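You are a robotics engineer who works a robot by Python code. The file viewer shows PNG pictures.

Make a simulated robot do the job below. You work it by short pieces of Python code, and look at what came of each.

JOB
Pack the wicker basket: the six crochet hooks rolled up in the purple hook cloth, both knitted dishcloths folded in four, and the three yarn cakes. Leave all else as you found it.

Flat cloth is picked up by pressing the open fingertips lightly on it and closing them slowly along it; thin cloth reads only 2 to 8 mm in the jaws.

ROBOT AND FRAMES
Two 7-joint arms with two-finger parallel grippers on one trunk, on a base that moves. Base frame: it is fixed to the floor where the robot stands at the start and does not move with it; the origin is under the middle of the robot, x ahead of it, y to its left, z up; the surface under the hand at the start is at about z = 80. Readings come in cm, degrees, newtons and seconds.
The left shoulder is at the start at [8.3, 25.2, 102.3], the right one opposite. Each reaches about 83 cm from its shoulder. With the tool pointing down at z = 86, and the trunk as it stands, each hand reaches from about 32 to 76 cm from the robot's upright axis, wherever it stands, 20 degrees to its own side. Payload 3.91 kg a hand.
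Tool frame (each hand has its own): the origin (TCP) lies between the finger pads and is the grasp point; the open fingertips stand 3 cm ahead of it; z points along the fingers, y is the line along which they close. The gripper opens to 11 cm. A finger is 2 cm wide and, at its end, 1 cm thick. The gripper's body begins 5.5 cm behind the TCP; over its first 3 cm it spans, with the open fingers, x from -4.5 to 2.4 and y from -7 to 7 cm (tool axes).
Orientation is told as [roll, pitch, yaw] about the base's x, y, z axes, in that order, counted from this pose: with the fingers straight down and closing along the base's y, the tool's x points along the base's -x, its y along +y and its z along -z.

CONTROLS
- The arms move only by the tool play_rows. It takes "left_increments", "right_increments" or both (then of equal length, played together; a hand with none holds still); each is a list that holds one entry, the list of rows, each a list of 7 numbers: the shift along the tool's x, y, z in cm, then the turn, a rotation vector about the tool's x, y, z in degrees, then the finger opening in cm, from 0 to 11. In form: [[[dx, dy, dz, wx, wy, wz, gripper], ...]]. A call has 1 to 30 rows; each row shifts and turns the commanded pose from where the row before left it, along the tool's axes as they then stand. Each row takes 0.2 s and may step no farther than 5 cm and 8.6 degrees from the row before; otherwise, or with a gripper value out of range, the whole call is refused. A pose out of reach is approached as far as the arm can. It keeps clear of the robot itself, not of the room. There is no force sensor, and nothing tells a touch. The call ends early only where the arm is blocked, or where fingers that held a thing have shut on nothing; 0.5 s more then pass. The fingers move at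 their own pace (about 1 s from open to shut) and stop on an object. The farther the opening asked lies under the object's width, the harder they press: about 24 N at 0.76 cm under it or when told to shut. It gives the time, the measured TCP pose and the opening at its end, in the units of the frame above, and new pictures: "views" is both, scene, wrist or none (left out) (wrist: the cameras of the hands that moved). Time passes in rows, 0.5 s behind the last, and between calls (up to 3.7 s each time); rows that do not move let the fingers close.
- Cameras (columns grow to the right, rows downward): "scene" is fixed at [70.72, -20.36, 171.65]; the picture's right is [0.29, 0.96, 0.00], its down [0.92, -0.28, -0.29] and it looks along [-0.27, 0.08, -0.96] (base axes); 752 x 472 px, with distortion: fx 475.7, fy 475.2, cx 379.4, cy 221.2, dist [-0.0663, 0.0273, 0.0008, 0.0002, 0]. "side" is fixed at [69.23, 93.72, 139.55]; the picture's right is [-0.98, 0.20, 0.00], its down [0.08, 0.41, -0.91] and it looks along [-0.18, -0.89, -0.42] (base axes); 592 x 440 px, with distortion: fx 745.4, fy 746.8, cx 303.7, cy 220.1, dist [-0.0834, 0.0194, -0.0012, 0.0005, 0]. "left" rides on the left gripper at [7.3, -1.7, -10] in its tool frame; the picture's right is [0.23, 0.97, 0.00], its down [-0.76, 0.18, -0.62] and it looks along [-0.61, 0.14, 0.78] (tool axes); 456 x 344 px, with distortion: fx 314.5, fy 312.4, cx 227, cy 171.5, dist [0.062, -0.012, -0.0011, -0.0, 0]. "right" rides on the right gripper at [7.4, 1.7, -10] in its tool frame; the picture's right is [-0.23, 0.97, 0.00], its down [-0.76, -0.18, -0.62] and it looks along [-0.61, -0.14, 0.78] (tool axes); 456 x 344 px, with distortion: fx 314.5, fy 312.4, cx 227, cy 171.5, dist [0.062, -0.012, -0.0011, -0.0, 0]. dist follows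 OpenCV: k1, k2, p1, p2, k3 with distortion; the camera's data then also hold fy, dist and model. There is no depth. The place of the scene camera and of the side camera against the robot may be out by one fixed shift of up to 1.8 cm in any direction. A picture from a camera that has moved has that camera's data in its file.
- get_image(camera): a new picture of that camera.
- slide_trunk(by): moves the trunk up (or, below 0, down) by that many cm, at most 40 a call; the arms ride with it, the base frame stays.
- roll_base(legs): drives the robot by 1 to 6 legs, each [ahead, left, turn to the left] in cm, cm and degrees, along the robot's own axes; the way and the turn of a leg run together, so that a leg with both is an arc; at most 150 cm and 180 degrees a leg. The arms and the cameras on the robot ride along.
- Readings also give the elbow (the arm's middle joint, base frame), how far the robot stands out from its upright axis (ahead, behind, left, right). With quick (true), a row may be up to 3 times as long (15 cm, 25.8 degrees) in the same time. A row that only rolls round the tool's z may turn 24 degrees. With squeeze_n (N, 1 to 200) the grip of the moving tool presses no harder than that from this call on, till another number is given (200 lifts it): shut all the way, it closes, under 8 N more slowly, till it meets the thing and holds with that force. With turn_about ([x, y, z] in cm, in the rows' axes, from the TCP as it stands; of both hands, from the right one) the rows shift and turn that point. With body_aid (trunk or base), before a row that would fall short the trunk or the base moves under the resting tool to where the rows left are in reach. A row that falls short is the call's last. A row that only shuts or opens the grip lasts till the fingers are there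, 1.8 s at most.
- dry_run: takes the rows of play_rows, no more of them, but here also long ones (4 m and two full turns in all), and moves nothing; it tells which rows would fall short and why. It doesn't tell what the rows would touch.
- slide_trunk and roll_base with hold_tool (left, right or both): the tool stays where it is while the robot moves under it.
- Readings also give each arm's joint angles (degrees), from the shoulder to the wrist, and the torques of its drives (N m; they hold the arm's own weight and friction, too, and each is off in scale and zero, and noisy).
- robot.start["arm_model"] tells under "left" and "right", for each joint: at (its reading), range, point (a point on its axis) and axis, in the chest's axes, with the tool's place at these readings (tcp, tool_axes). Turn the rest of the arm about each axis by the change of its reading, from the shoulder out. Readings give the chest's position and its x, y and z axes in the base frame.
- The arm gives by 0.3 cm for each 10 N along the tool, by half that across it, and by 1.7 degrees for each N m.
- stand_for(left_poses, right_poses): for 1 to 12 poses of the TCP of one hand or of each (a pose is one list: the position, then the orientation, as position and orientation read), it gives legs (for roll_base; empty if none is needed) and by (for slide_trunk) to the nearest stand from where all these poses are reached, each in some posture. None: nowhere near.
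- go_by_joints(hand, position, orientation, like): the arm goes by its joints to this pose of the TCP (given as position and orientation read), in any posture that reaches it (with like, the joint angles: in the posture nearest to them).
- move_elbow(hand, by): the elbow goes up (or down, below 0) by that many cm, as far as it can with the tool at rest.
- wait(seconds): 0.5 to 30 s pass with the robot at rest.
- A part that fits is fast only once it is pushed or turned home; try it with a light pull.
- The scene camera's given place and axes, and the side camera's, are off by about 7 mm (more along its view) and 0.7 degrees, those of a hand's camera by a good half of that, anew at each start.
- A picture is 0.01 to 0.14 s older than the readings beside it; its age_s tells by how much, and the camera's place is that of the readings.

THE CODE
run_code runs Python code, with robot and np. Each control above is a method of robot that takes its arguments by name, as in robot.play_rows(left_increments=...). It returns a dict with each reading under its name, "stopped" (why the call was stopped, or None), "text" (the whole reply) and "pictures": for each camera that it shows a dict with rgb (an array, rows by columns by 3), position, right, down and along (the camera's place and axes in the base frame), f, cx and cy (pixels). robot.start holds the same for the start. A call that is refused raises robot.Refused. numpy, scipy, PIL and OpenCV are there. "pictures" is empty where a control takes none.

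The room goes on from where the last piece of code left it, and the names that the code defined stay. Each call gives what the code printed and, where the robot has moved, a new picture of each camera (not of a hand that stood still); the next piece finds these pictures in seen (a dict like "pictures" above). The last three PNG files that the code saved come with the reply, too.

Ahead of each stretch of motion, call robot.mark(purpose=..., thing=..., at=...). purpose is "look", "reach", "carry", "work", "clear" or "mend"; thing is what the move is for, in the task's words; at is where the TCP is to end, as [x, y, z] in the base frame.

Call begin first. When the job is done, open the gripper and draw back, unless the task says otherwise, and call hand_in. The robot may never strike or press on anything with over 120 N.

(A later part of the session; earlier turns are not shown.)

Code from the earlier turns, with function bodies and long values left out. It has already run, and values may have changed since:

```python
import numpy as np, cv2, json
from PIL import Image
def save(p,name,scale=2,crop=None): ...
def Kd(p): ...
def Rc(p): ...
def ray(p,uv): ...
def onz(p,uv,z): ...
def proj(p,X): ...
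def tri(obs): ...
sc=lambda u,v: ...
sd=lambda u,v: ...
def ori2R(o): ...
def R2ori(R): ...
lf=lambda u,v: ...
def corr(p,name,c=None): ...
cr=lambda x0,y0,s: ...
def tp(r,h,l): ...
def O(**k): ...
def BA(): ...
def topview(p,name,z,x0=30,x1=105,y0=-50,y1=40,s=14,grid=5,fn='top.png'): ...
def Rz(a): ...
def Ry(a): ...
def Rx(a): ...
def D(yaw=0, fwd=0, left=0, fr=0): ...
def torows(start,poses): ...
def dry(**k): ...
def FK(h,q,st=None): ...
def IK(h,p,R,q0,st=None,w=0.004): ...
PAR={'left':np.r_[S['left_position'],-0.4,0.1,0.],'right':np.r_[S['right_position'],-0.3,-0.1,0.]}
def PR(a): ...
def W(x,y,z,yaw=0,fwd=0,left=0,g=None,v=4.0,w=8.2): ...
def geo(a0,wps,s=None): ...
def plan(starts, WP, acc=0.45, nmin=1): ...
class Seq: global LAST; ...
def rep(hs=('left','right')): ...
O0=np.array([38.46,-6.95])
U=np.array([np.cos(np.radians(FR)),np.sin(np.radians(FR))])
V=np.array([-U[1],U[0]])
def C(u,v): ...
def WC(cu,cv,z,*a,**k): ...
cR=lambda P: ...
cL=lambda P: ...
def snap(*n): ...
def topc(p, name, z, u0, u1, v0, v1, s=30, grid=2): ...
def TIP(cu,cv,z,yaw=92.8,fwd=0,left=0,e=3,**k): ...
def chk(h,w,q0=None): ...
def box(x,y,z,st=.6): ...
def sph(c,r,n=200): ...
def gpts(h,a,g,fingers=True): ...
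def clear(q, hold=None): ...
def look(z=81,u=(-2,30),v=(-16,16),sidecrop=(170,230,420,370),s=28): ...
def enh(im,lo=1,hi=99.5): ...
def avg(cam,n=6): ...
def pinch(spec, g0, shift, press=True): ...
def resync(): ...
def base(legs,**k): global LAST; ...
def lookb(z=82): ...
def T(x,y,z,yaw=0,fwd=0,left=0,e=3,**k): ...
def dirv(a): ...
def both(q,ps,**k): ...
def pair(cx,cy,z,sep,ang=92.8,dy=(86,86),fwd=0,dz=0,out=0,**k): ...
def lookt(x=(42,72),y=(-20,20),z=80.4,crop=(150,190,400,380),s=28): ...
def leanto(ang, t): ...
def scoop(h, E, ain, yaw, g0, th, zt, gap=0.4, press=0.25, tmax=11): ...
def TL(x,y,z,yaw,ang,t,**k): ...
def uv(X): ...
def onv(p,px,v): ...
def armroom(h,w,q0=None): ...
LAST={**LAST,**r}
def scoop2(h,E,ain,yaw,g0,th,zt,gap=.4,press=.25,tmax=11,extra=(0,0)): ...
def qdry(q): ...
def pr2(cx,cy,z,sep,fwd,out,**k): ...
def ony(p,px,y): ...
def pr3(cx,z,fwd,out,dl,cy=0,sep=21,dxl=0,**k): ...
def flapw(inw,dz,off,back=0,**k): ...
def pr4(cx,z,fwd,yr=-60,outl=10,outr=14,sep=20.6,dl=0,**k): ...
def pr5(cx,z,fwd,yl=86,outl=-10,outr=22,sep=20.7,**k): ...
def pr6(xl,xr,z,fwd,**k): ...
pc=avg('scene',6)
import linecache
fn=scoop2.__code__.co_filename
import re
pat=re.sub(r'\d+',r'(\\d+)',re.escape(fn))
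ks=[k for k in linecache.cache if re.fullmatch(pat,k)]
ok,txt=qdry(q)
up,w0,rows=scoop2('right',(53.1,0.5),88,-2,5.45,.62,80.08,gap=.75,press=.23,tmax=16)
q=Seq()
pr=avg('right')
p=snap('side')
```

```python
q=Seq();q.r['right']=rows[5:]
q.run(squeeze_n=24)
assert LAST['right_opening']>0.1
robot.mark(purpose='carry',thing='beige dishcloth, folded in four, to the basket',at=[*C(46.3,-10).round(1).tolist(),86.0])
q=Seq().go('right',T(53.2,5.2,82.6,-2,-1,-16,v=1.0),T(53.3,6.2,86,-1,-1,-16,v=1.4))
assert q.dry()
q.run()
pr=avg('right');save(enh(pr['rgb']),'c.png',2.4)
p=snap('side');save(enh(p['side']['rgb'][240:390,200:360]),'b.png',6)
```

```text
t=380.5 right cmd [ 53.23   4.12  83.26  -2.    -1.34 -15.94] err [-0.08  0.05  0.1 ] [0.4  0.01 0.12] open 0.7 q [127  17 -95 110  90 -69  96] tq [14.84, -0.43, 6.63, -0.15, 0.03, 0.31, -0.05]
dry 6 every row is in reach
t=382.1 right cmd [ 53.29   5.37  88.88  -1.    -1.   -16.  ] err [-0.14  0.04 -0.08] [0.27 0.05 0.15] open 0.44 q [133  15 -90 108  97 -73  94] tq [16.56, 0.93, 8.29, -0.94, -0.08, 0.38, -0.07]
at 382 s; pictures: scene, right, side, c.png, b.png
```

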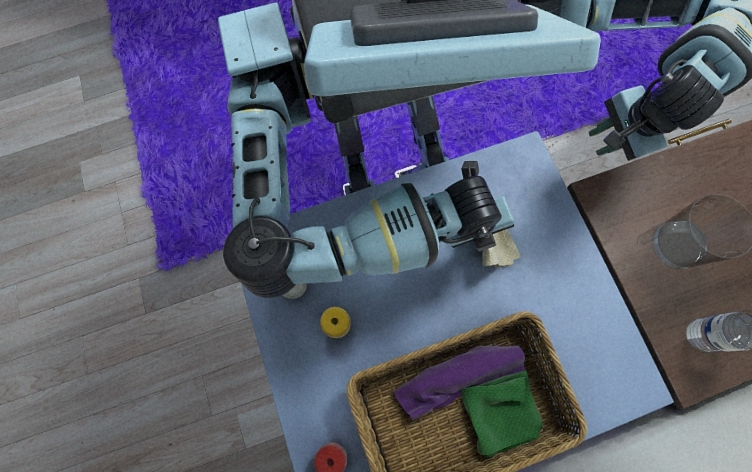

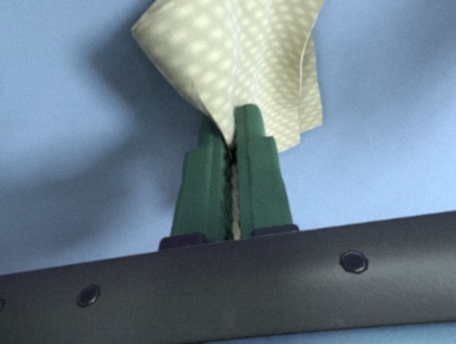

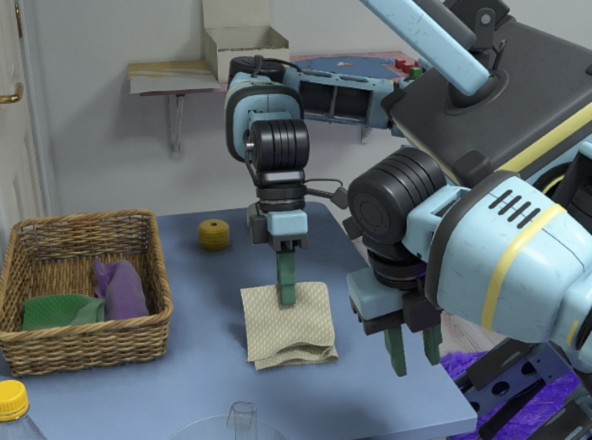

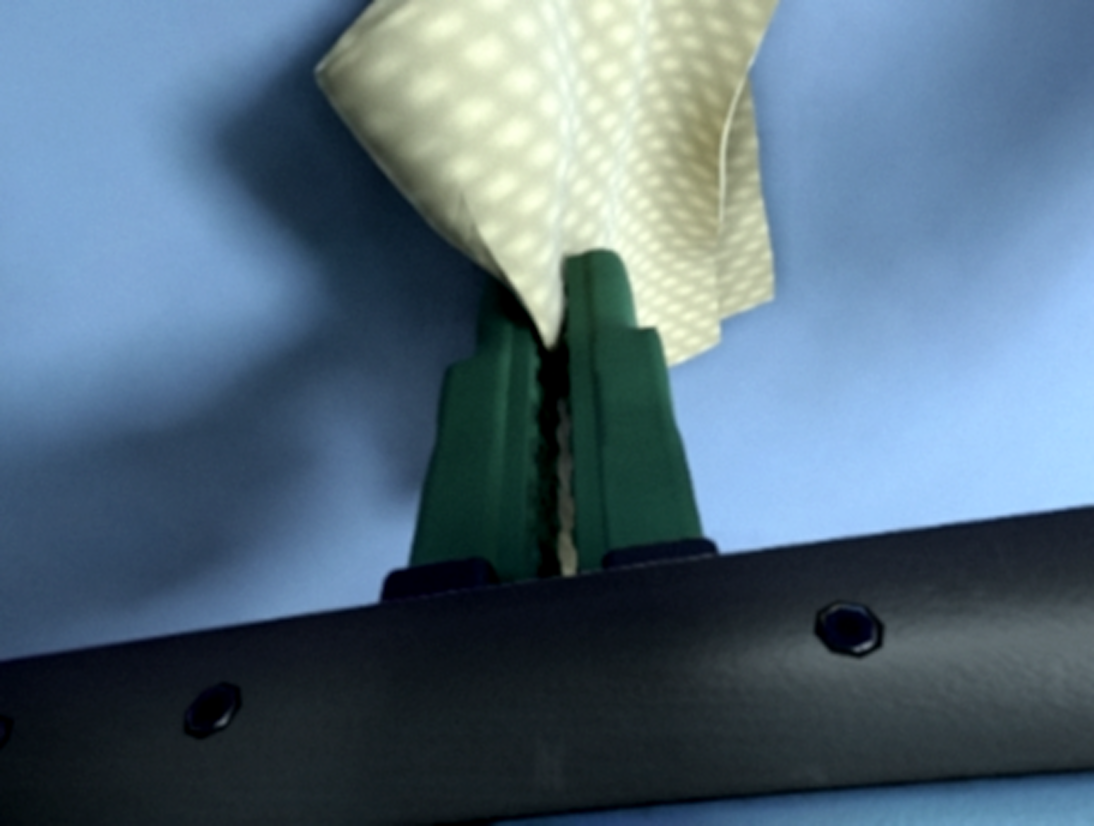

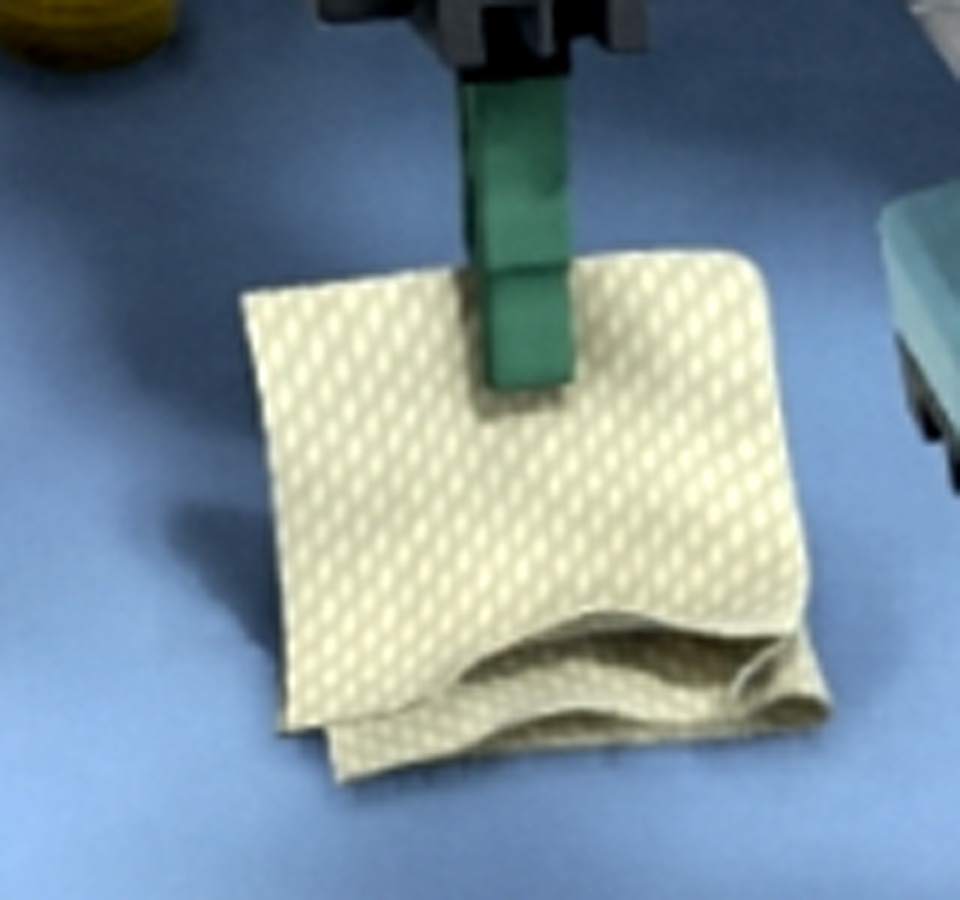

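```python
q=Seq().go('right',T(53.6,7.2,90,0,-1,-17,v=1.5),T(54.6,6.4,94.5,1,-1,-18,v=1.9))
assert q.dry() and min(clear(q))>1
q.run()
pr=avg('right');save(enh(pr['rgb']),'c.png',2.4)
p=snap('side');save(enh(p['side']['rgb'][200:380,200:360]),'b.png',5)
```

```text
dry 7 every row is in reach
hands apart min 13.3 at row 4; lowest left 91.4 right 86.3
t=384.0 right cmd [ 54.6    5.47  97.35   1.    -1.   -18.  ] err [-0.09 -0.   -0.04] [ 0.28  0.05 -0.09] open 0.44 q [138  15 -83 102 106 -79  88] tq [16.51, 1.15, 8.45, -1.92, 0.06, 0.22, -0.12]
at 385 s; pictures: scene, right, side, c.png, b.png
```

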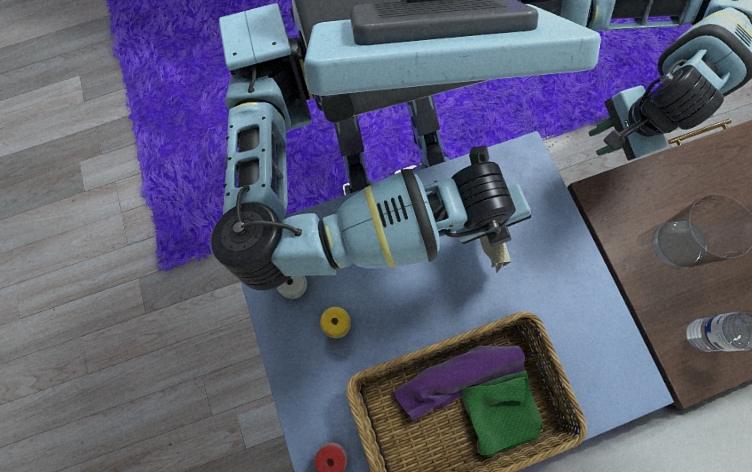

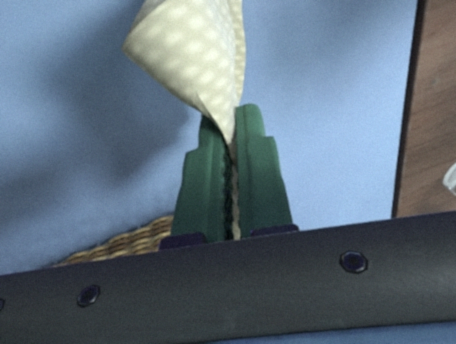

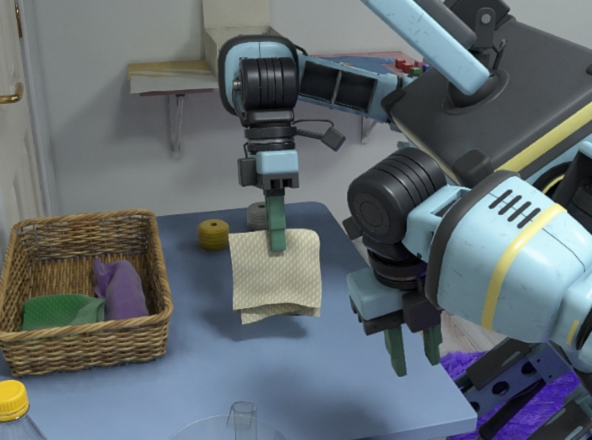

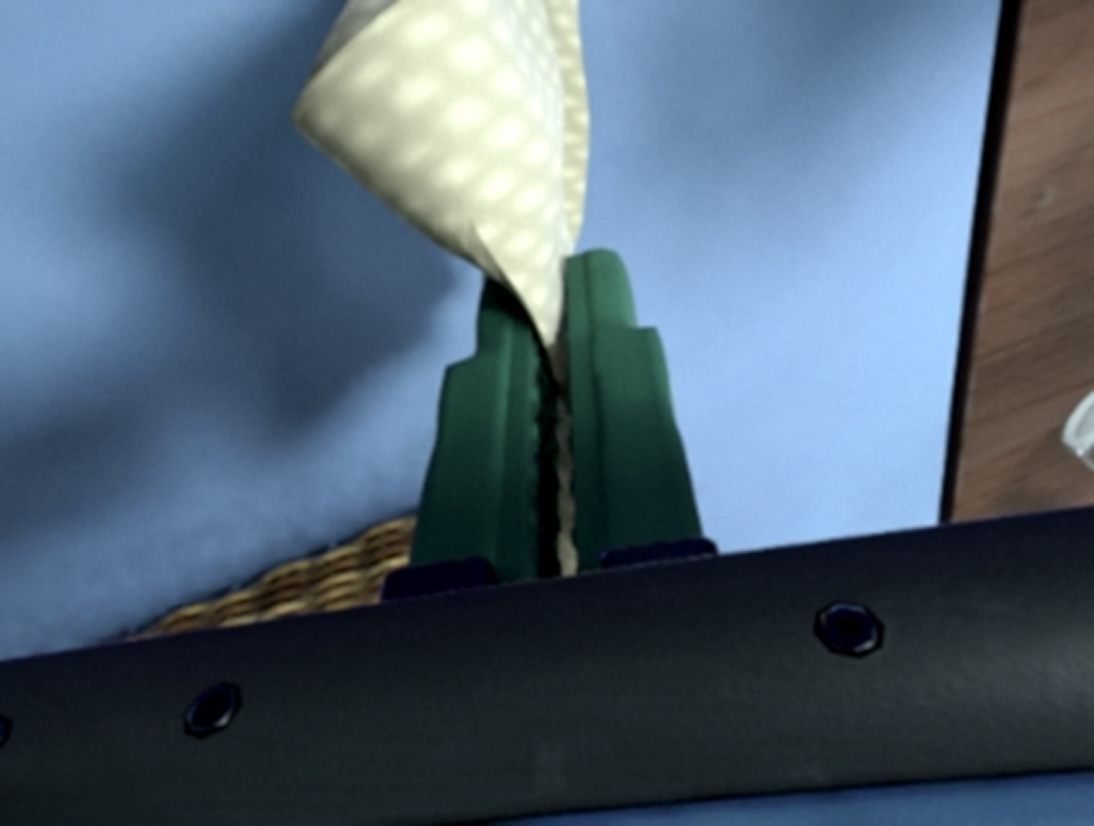

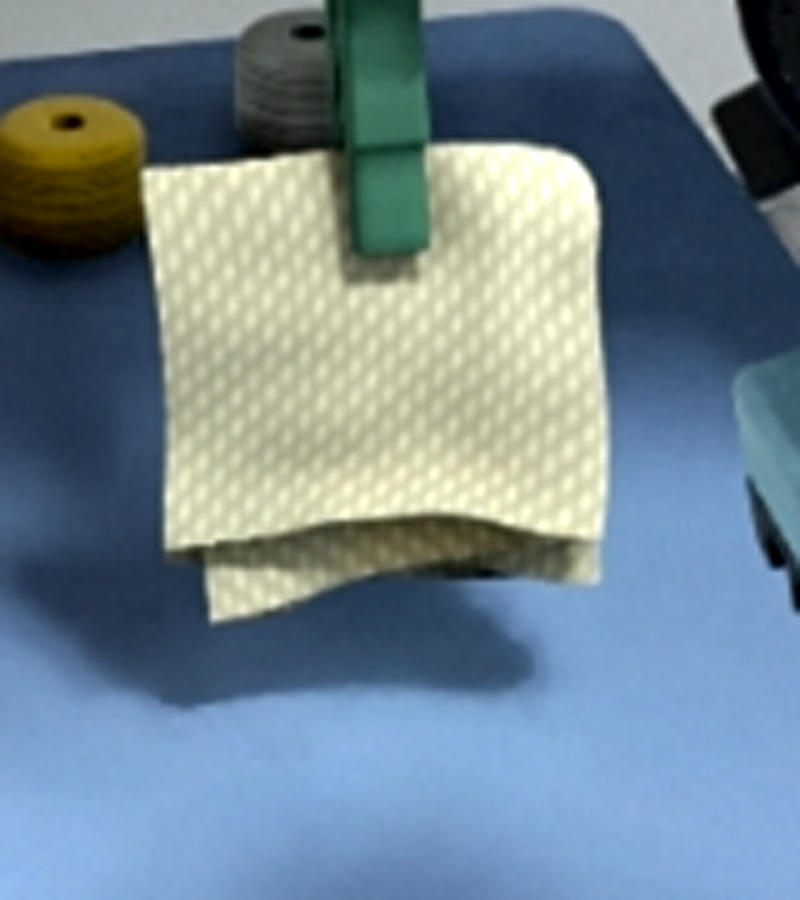

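```python
ps={k:avg(k,4) for k in ['side','scene']};S=corr(ps['side'],'side');Sc=corr(ps['scene'],'scene')
tip=PAR['right'][:3]+PR(PAR['right'])[:,2]*3;print(tip)
for px in [(242,324.5),(320,316.5),(233,310),(228.5,234),(321,240),(321,306)]:
    print(px,ony(S,px,6.4).round(1),ony(S,px,7.6).round(1))
q=Seq().go('right',T(56.8,3.8,98.3,2,-1.5,-18,v=2.0),T(60,0.5,100.6,2.5,-2,-18,v=2.0))
assert q.dry() and min(clear(q))>1
q.run()
assert LAST['right_opening']>0.1
r=base([[7.1,0,0]])
p=snap('side');save(enh(p['side']['rgb'][120:380,100:300]),'b.png',4)
for w in [TIP(46.2,-4.3,99.5,2.8,-1,-18),TIP(46.3,-4.3,91,2.8,0,-18),TIP(46.3,-10,83.0,2.8,0,-18)]:
    print(qdry(Seq().go('right',TIP(39,-1,100.6,2.8,-2,-18),w)))
```

```text
[54.6  6.4 94.5]
(242, 324.5) [59.4  6.4 83.3] [59.5  7.6 84.1]
(320, 316.5) [48.3  6.4 83.3] [48.6  7.6 84.1]
(233, 310) [60.6  6.4 85.8] [60.7  7.6 86.5]
(228.5, 234) [60.7  6.4 97.4] [60.8  7.6 97.9]
(321, 240) [48.3  6.4 95.3] [48.6  7.6 95.9]
(321, 306) [48.2  6.4 85. ] [48.5  7.6 85.8]
dry 7 every row is in reach
hands apart min 14.0 at row 0; lowest left 91.4 right 94.7
t=386.4 right cmd [ 59.95  -0.43 103.45   2.5   -2.   -18.  ] err [-0.12  0.   -0.01] [-0.11  0.1  -0.02] open 0.44 q [142  21 -79  93 111 -88  74] tq [17.54, 0.06, 7.7, -1.58, -0.07, 0.29, -0.05]
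None [18.02, -0.11, -0.1] [24.37, 0.03, 103.51]
t=387.9 left cmd [50.93 31.83 94.94 92.89 11.93  5.85] err [0. 0. 0.] [ 0. -0.  0.] open 2.79 q [148  77 -93 131 -59 102 -28] tq [6.98, -5.01, 6.01, -1.33, 0.26, -0.31, 0.24]
t=387.9 right cmd [ 66.78  -0.48 103.37   2.38  -2.13 -18.19] err [0. 0. 0.] [-0.  0.  0.] open 0.44 q [142  21 -79  93 111 -88  74] tq [17.12, 0.47, 8.1, -2.05, 0.0, 0.33, -0.03]
(True, 'dry 8 every row is in reach\n')
(True, 'dry 9 every row is in reach\n')
(True, 'dry 11 every row is in reach\n')
at 388 s; pictures: scene, right, left, side, b.png
```

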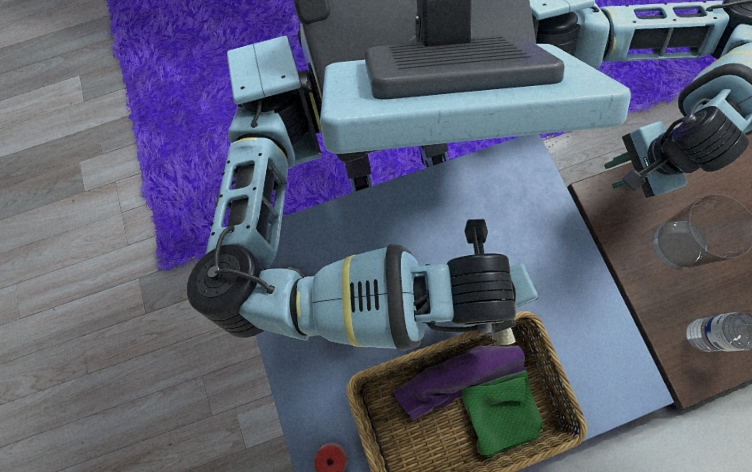

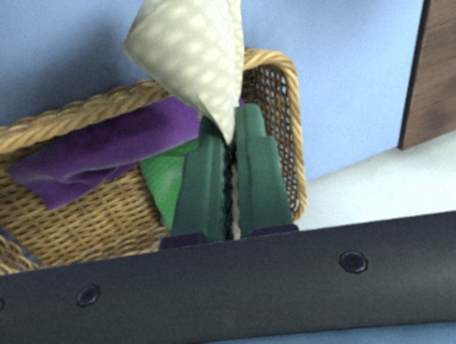

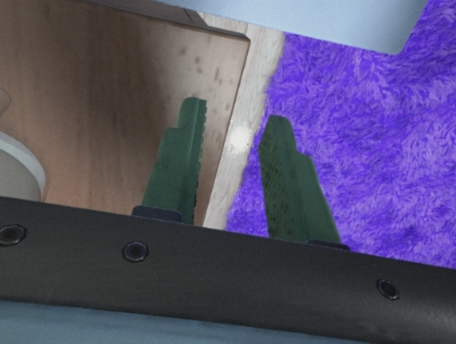

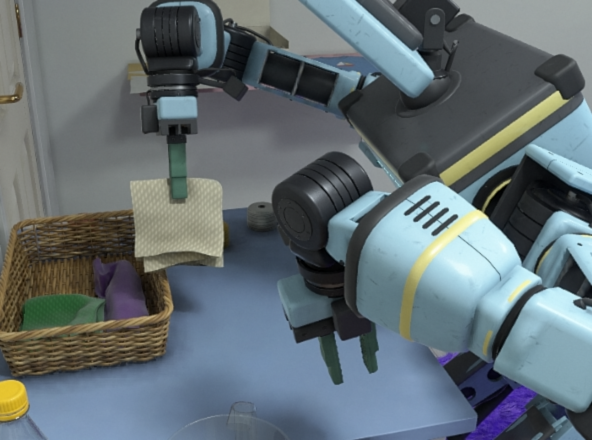

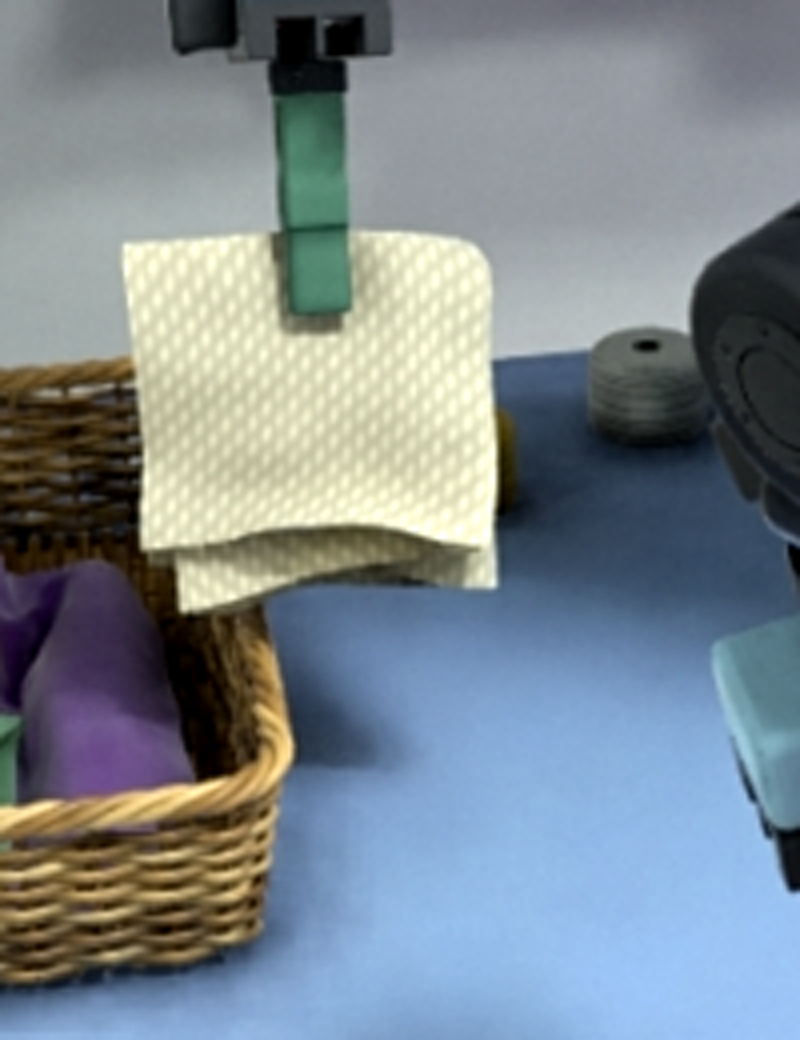

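```python
q=Seq().go('right',TIP(39,-.3,101.0,2.8,-2,-18,v=2.6),TIP(45.6,-1.4,100.2,2.8,-1,-18,v=2.3),TIP(46.3,-1.8,97,2.8,0,-18,v=1.6))
assert q.dry() and min(clear(q))>1
q.run()
p=snap('side','scene','right')
save(enh(p['side']['rgb'][150:380,0:200]),'b.png',4.5);save(enh(p['right']['rgb']),'c.png',2)
Image.fromarray(enh(topc(p['scene'],'scene',86,29,57,-22,16,s=28))).save('a.png')
```

```text
dry 11 every row is in reach
hands apart min 22.1 at row 0; lowest left 91.4 right 96.6
t=390.9 right cmd [ 84.84  -7.41  99.85   2.8   -0.   -18.  ] err [ 0.07  0.03 -0.07] [-0.1   0.09  0.  ] open 0.44 q [136   8 -81  40 105 -96  33] tq [22.07, -0.07, 5.51, 0.12, 0.24, 0.08, -0.08]
at 391 s; pictures: scene, right, side, b.png, c.png, a.png
```

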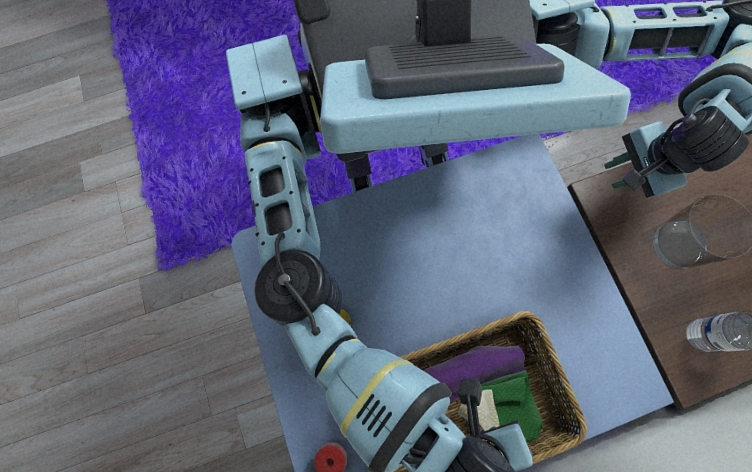

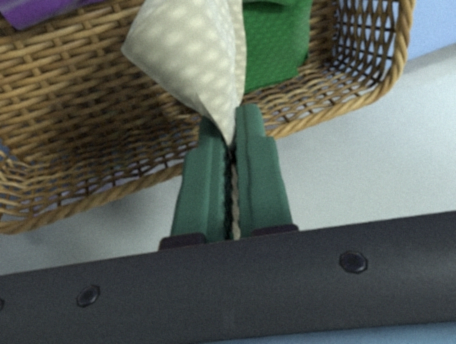

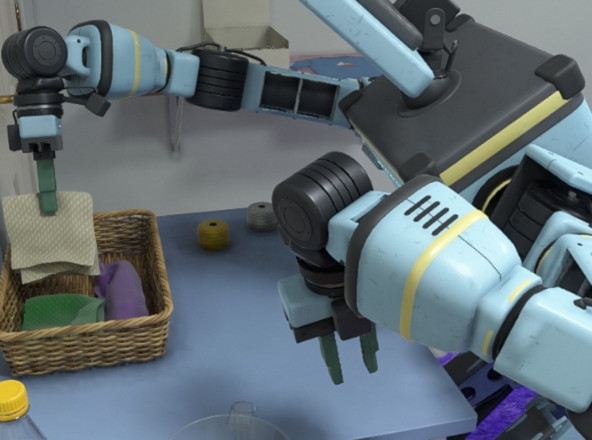

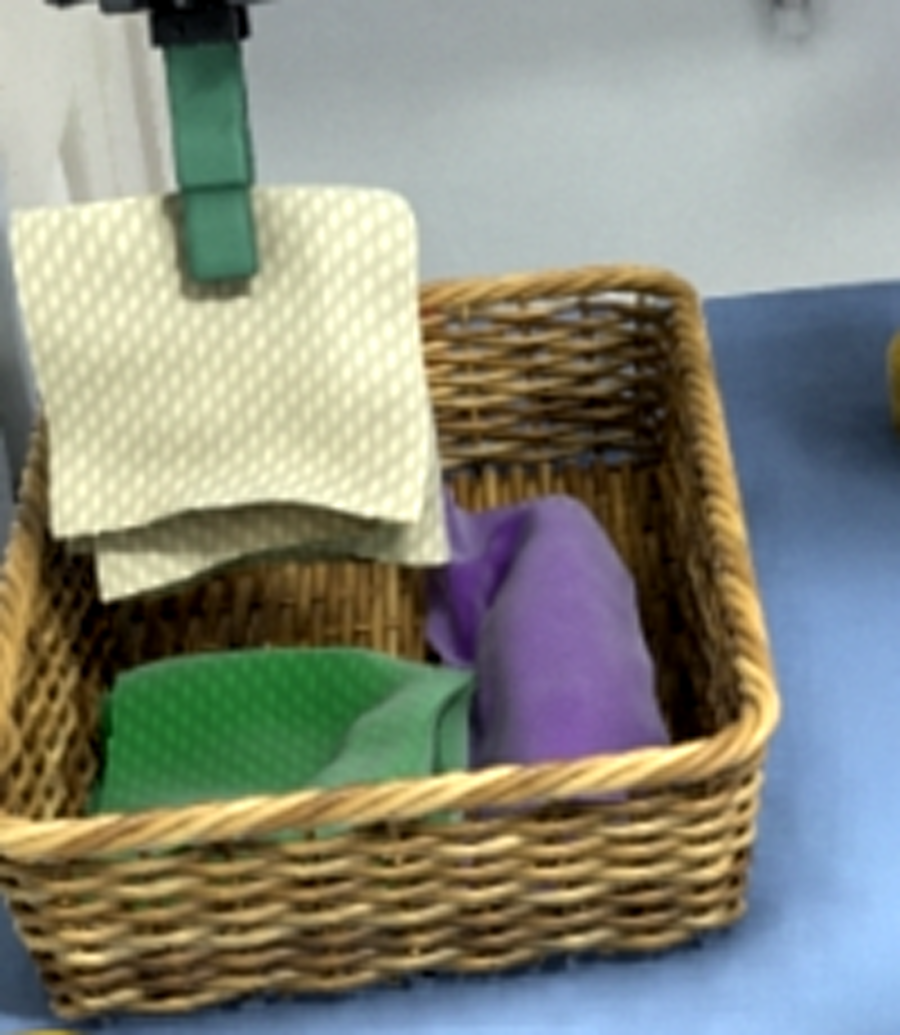

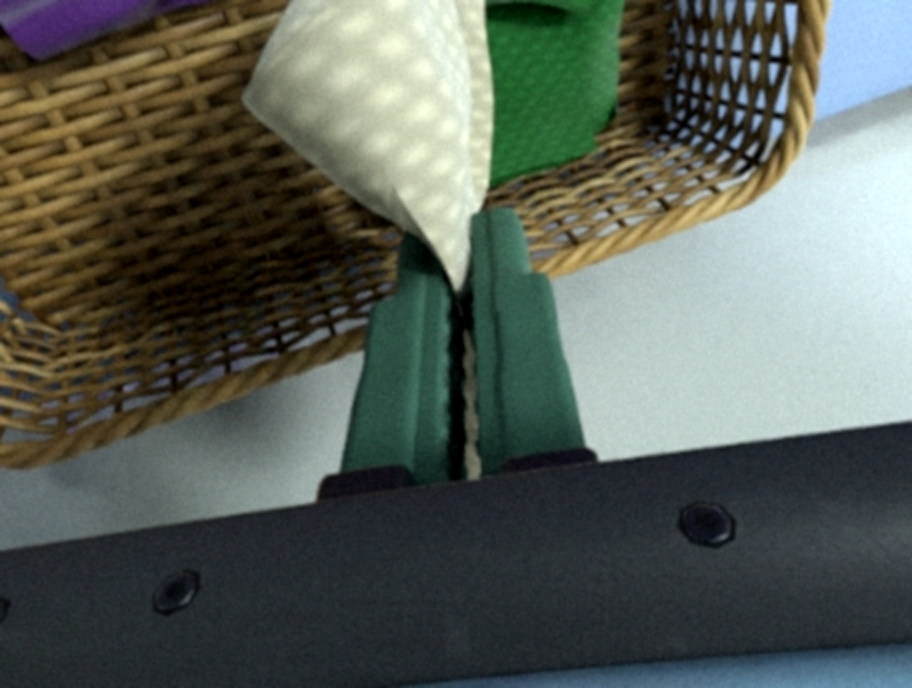

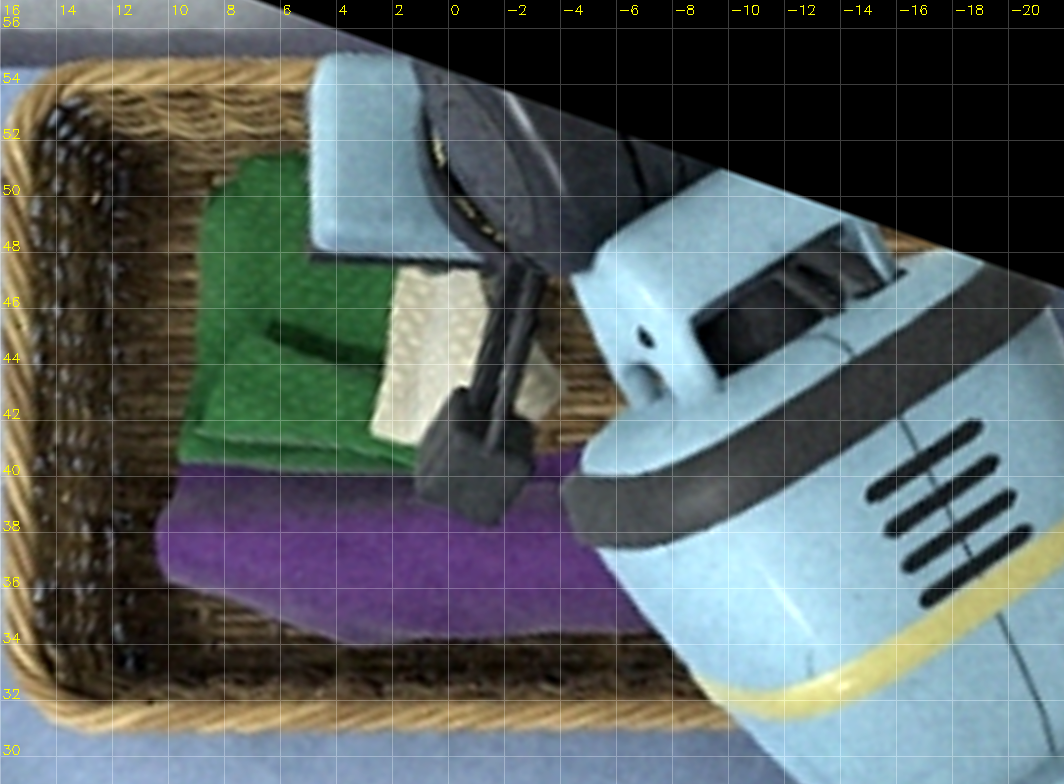

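```python
S=corr(p['side'],'side');Sc=corr(p['scene'],'scene')
X,e=tri([(S,(93.3,265.6)),(Sc,proj(Sc,np.r_[C(41.5,2.7),86])[0])]);print(uv(X),e)
for px in [(99.5,274.5),(23,283.3),(12,269),(3,197)]:
    print(px,[onv(S,px,v) for v in (-3,-1,1)])
```

```text
[41.1  2.  89.6] [0.02, 0.02]
(99.5, 274.5) [array([40.6, -3. , 85.5]), array([40.5, -1. , 86.5]), array([40.4,  1. , 87.6])]
(23, 283.3) [array([51.8, -3. , 85.4]), array([51.5, -1. , 86.4]), array([51.1,  1. , 87.5])]
(12, 269) [array([53. , -3. , 87.9]), array([52.6, -1. , 88.9]), array([52.3,  1. , 89.9])]
(3, 197) [array([52.5, -3. , 99.3]), array([ 52.1,  -1. , 100.1]), array([ 51.8,   1. , 100.9])]
at 391 s; pictures: none, as the robot has not moved
```

```python
q=Seq().go('right',TIP(46.2,-2.3,94,2.8,0,-18,v=1.4),TIP(46.2,-3.3,91.6,2.8,0,-18,v=1.3),TIP(46.2,-4.9,89.0,2.8,0,-18,v=1.3),TIP(46.2,-7.4,86.2,2.8,0,-18,v=1.3),TIP(46.2,-9.6,83.9,2.8,0,-18,v=1.1))
assert q.dry() and min(clear(q))>1
P=np.vstack([gpts('right',a,.4) for a,g in q.r['right']]);Pu=np.c_[(P[:,:2]-O0)@U,(P[:,:2]-O0)@V,P[:,2]];lo=Pu[Pu[:,2]<89.6];print(lo.min(0),lo.max(0))
assert lo[:,1].min()>-18.5
q.run()
p=snap('side','scene','right')
save(enh(p['side']['rgb'][180:380,0:200]),'b.png',5);save(enh(p['right']['rgb']),'c.png',2)
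Image.fromarray(enh(topc(p['scene'],'scene',82,29,57,-22,16,s=28))).save('a.png')
```

```text
dry 14 every row is in reach
hands apart min 36.8 at row 0; lowest left 91.4 right 83.5
[ 45.2  -13.09  83.53] [47.2  -4.08 89.6 ]
t=395.0 right cmd [ 85.12 -15.21  86.75   2.8    0.   -18.  ] err [ 0.05  0.01 -0.  ] [-0.1 -0.  -0.1] open 0.44 q [125  23 -85  55 103 -85  30] tq [21.59, 0.23, 6.87, 0.35, 0.23, 0.17, -0.08]
at 395 s; pictures: scene, right, side, b.png, c.png, a.png
```

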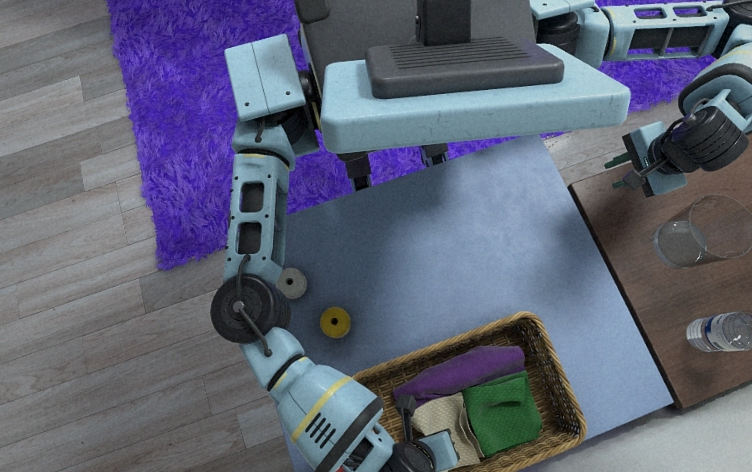

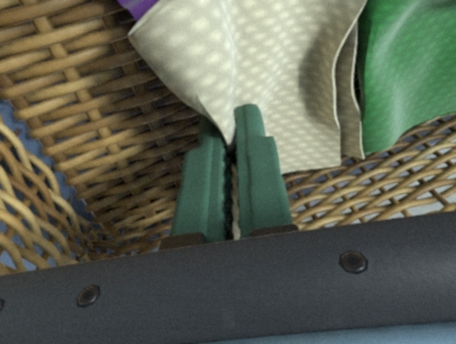

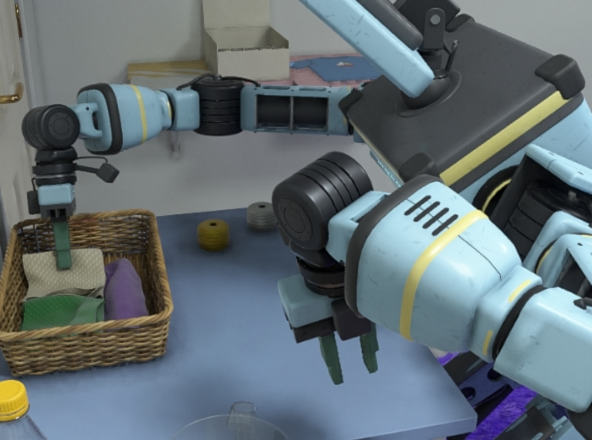

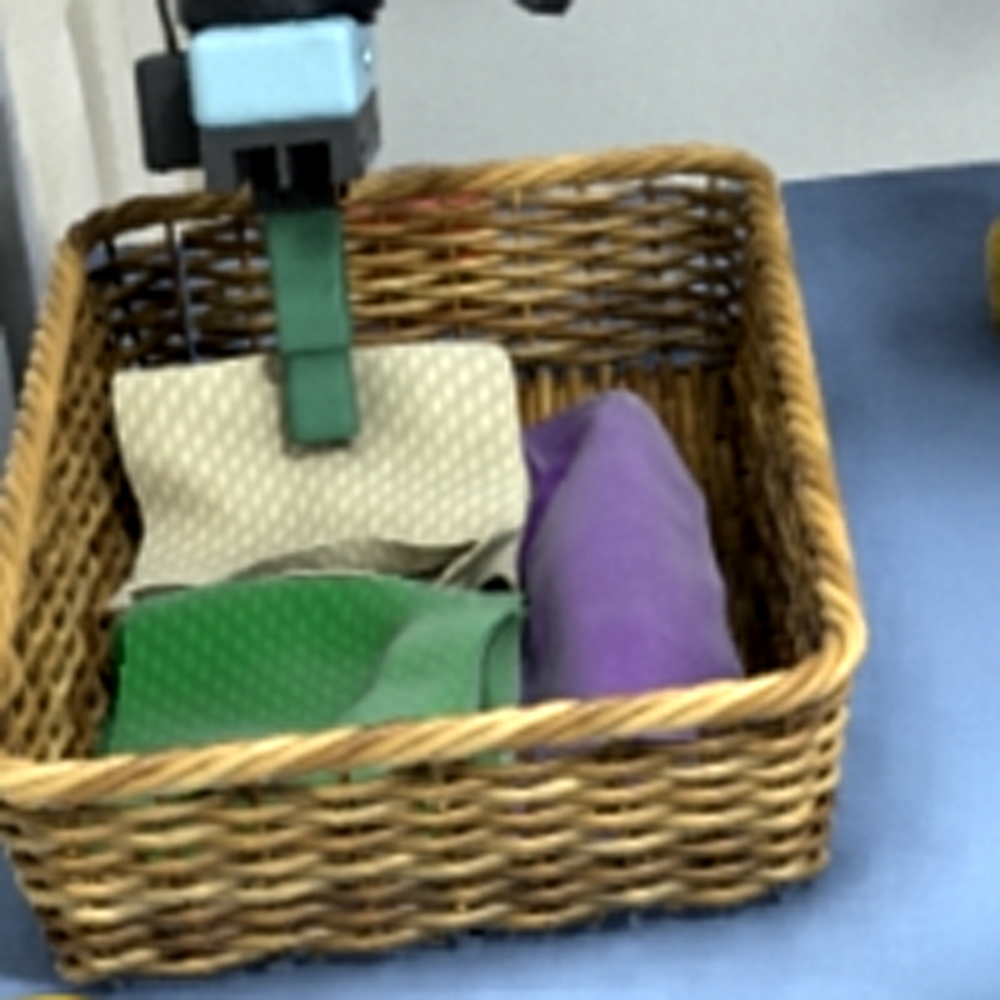

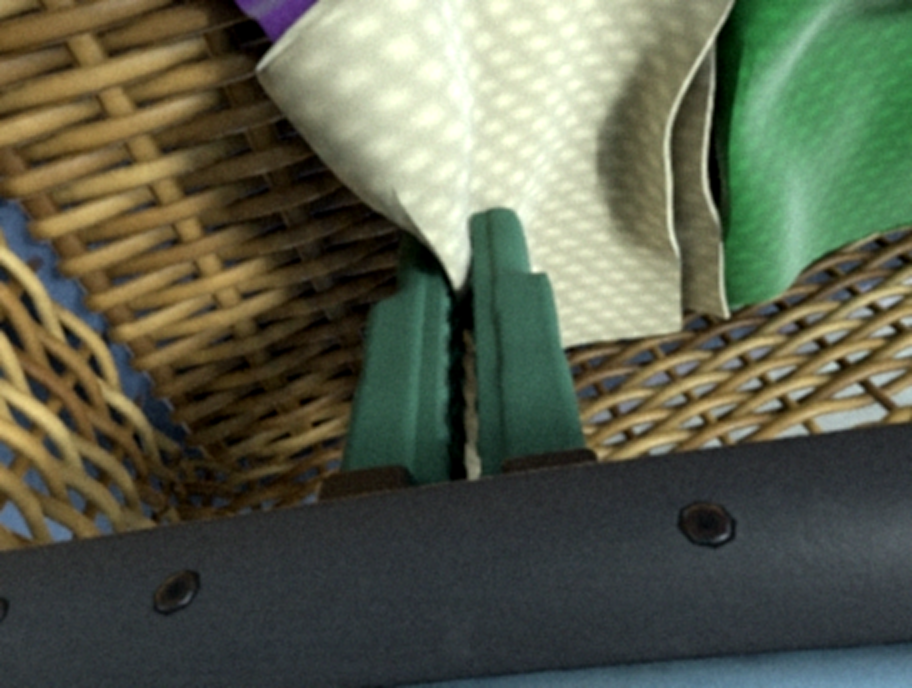

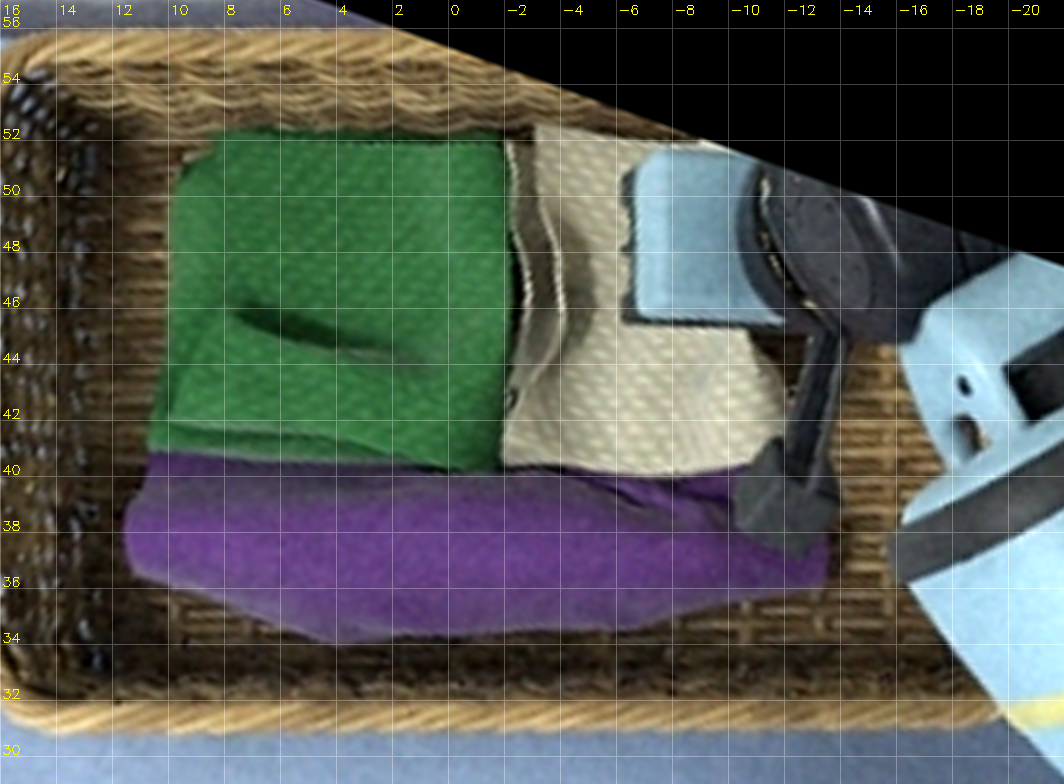

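```python
q=Seq().go('right',TIP(46.2,-10.9,83.1,2.8,0,-14,v=.7))
q2=Seq();q2.r['right']=list(q.r['right']);q2.ramp('right',[1.2,2.0,2.8,2.8]).go('right',TIP(46.2,-11.9,85.8,2.8,0,-14,v=1.0),TIP(46.0,-13.5,90,2.8,0,-12,g=4.5,v=1.8),TIP(45,-19,94,2.8,0,-8,g=7,v=2.4))
P=np.vstack([gpts('right',a,g) for a,g in q2.r['right']]);Pu=np.c_[(P[:,:2]-O0)@U,(P[:,:2]-O0)@V,P[:,2]];lo=Pu[Pu[:,2]<89.3];print(lo.min(0),lo.max(0))
assert lo[:,1].min()>-18.5 and q2.dry()
q.run()
robot.mark(purpose='clear',thing='beige dishcloth',at=[*C(45,-19.4).round(1).tolist(),97.0])
q=Seq().ramp('right',[1.2,2.0,2.8,2.8]).go('right',TIP(46.2,-11.9,85.8,2.8,0,-14,v=1.0),TIP(46.0,-13.5,90,2.8,0,-12,g=4.5,v=1.8),TIP(45,-19,94,2.8,0,-8,g=7,v=2.4))
q.run()
p=snap('side','scene','right')
save(enh(p['side']['rgb'][180:380,0:200]),'b.png',5);save(enh(p['right']['rgb']),'c.png',2)
Image.fromarray(enh(topc(p['scene'],'scene',82,29,57,-22,16,s=28))).save('a.png')
```

```text
[ 45.03 -16.68  82.52] [47.21 -8.57 89.29]
dry 17 every row is in reach
t=396.8 right cmd [ 85.17 -16.31  86.01   2.8    0.   -14.  ] err [ 0.06  0.02 -0.07] [-0.01  0.2   0.3 ] open 0.44 q [125  22 -86  55 100 -86  30] tq [21.23, -0.21, 6.76, 0.6, 0.14, 0.18, -0.08]
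t=400.9 right cmd [ 84.35 -24.15  96.97   2.8    0.    -8.  ] err [ 0.11 -0.   -0.06] [-0.01  0.2   0.3 ] open 6.99 q [ 136   27  -87   52  101 -100   25] tq [20.84, -1.46, 6.62, -0.49, 0.09, -0.1, -0.1]
at 401 s; pictures: scene, right, side, b.png, c.png, a.png
```

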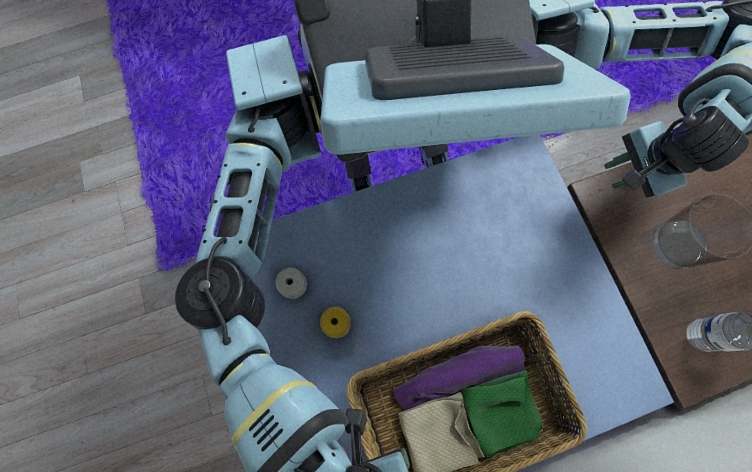

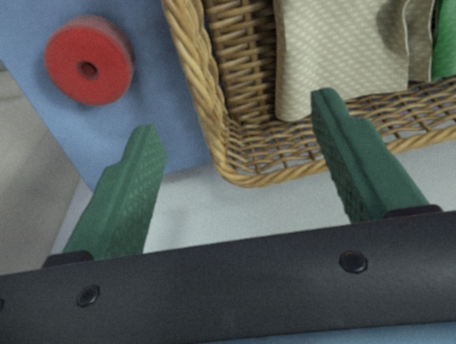

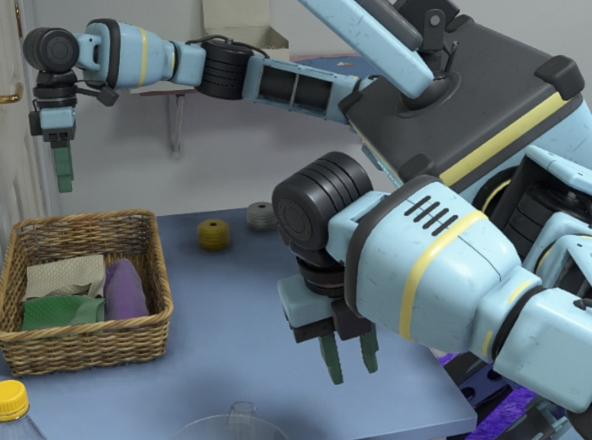

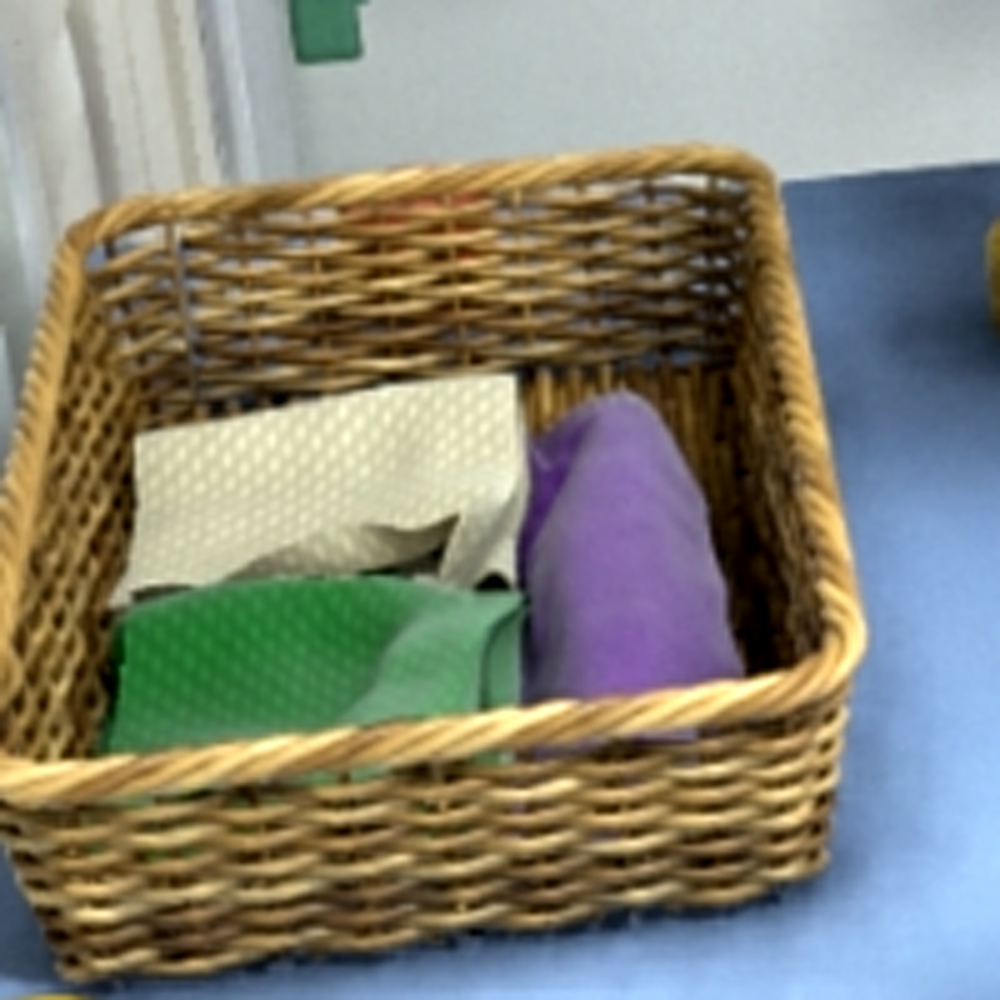

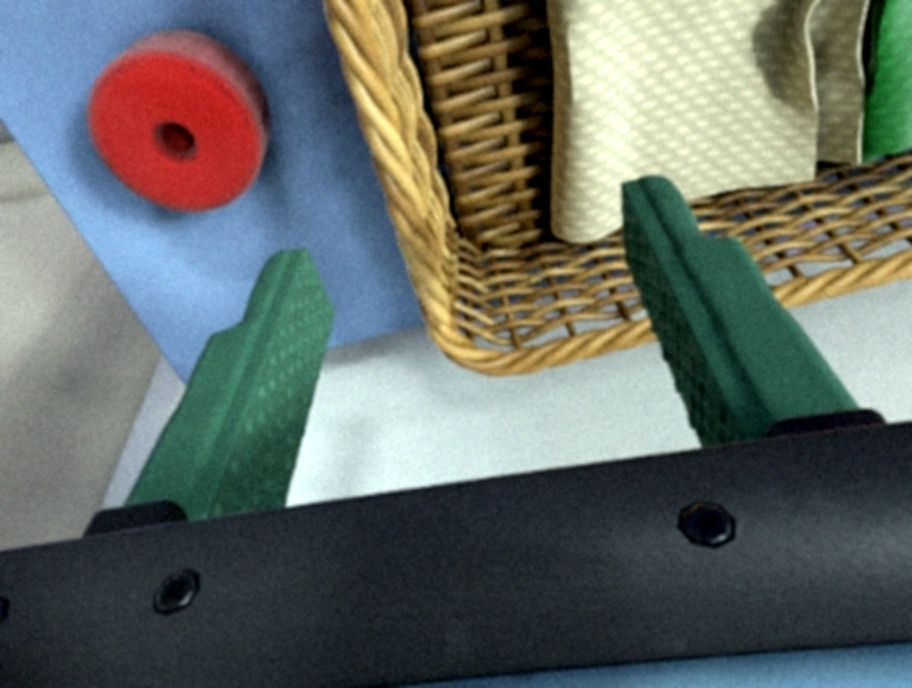

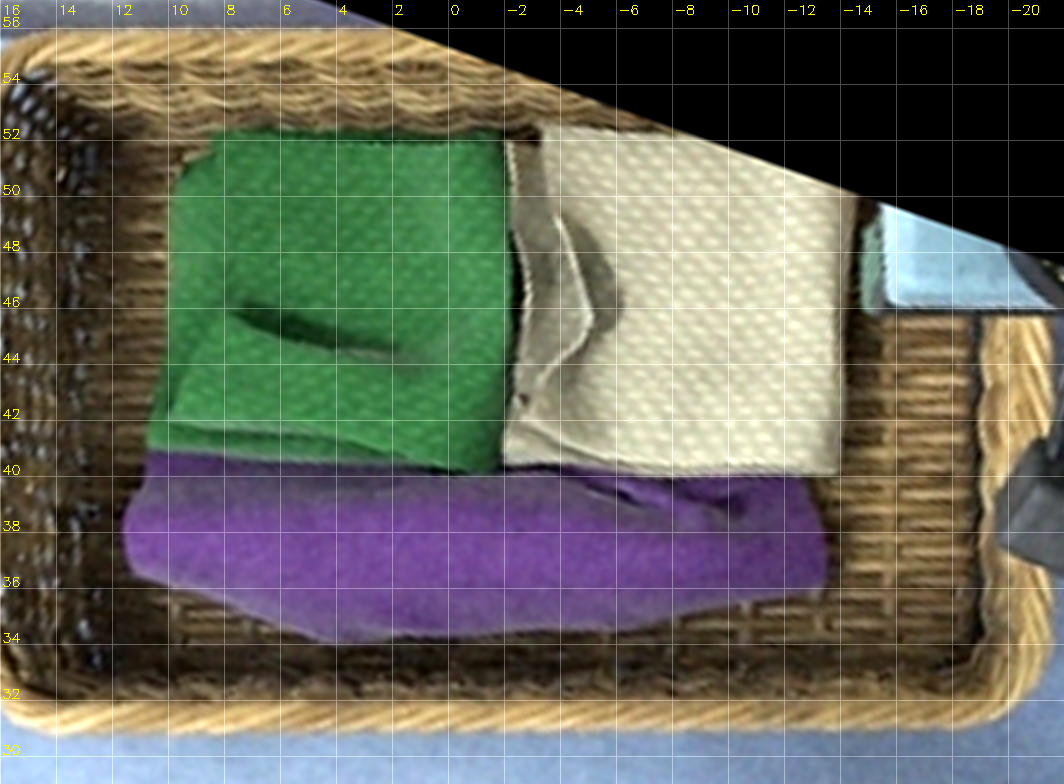

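```python
pc_old=pc
ps={k:avg(k,8) for k in ['side','scene','right']};S=corr(ps['side'],'side');Sc=corr(ps['scene'],'scene');Rw=corr(ps['right'],'right');So=corr(pc_old,'scene')
a=cv2.resize(enh(pc_old['rgb'][435:472,305:355]),None,fx=10,fy=10,interpolation=cv2.INTER_CUBIC)
b=cv2.resize(enh(ps['scene']['rgb'][260:345,268:358]),None,fx=10,fy=10,interpolation=cv2.INTER_CUBIC)
im=np.zeros((850,1400,3),np.uint8);im[:370,:500]=a;im[:,500:]=b;Image.fromarray(im).save('a.png')
save(enh(ps['side']['rgb'][195:260,190:285]),'b.png',12)
Image.fromarray(enh(topc(ps['right'],'right',80.7,38,57,-36,-8,s=40))).save('c.png')
```

```text
at 401 s; pictures: a.png, b.png, c.png
```

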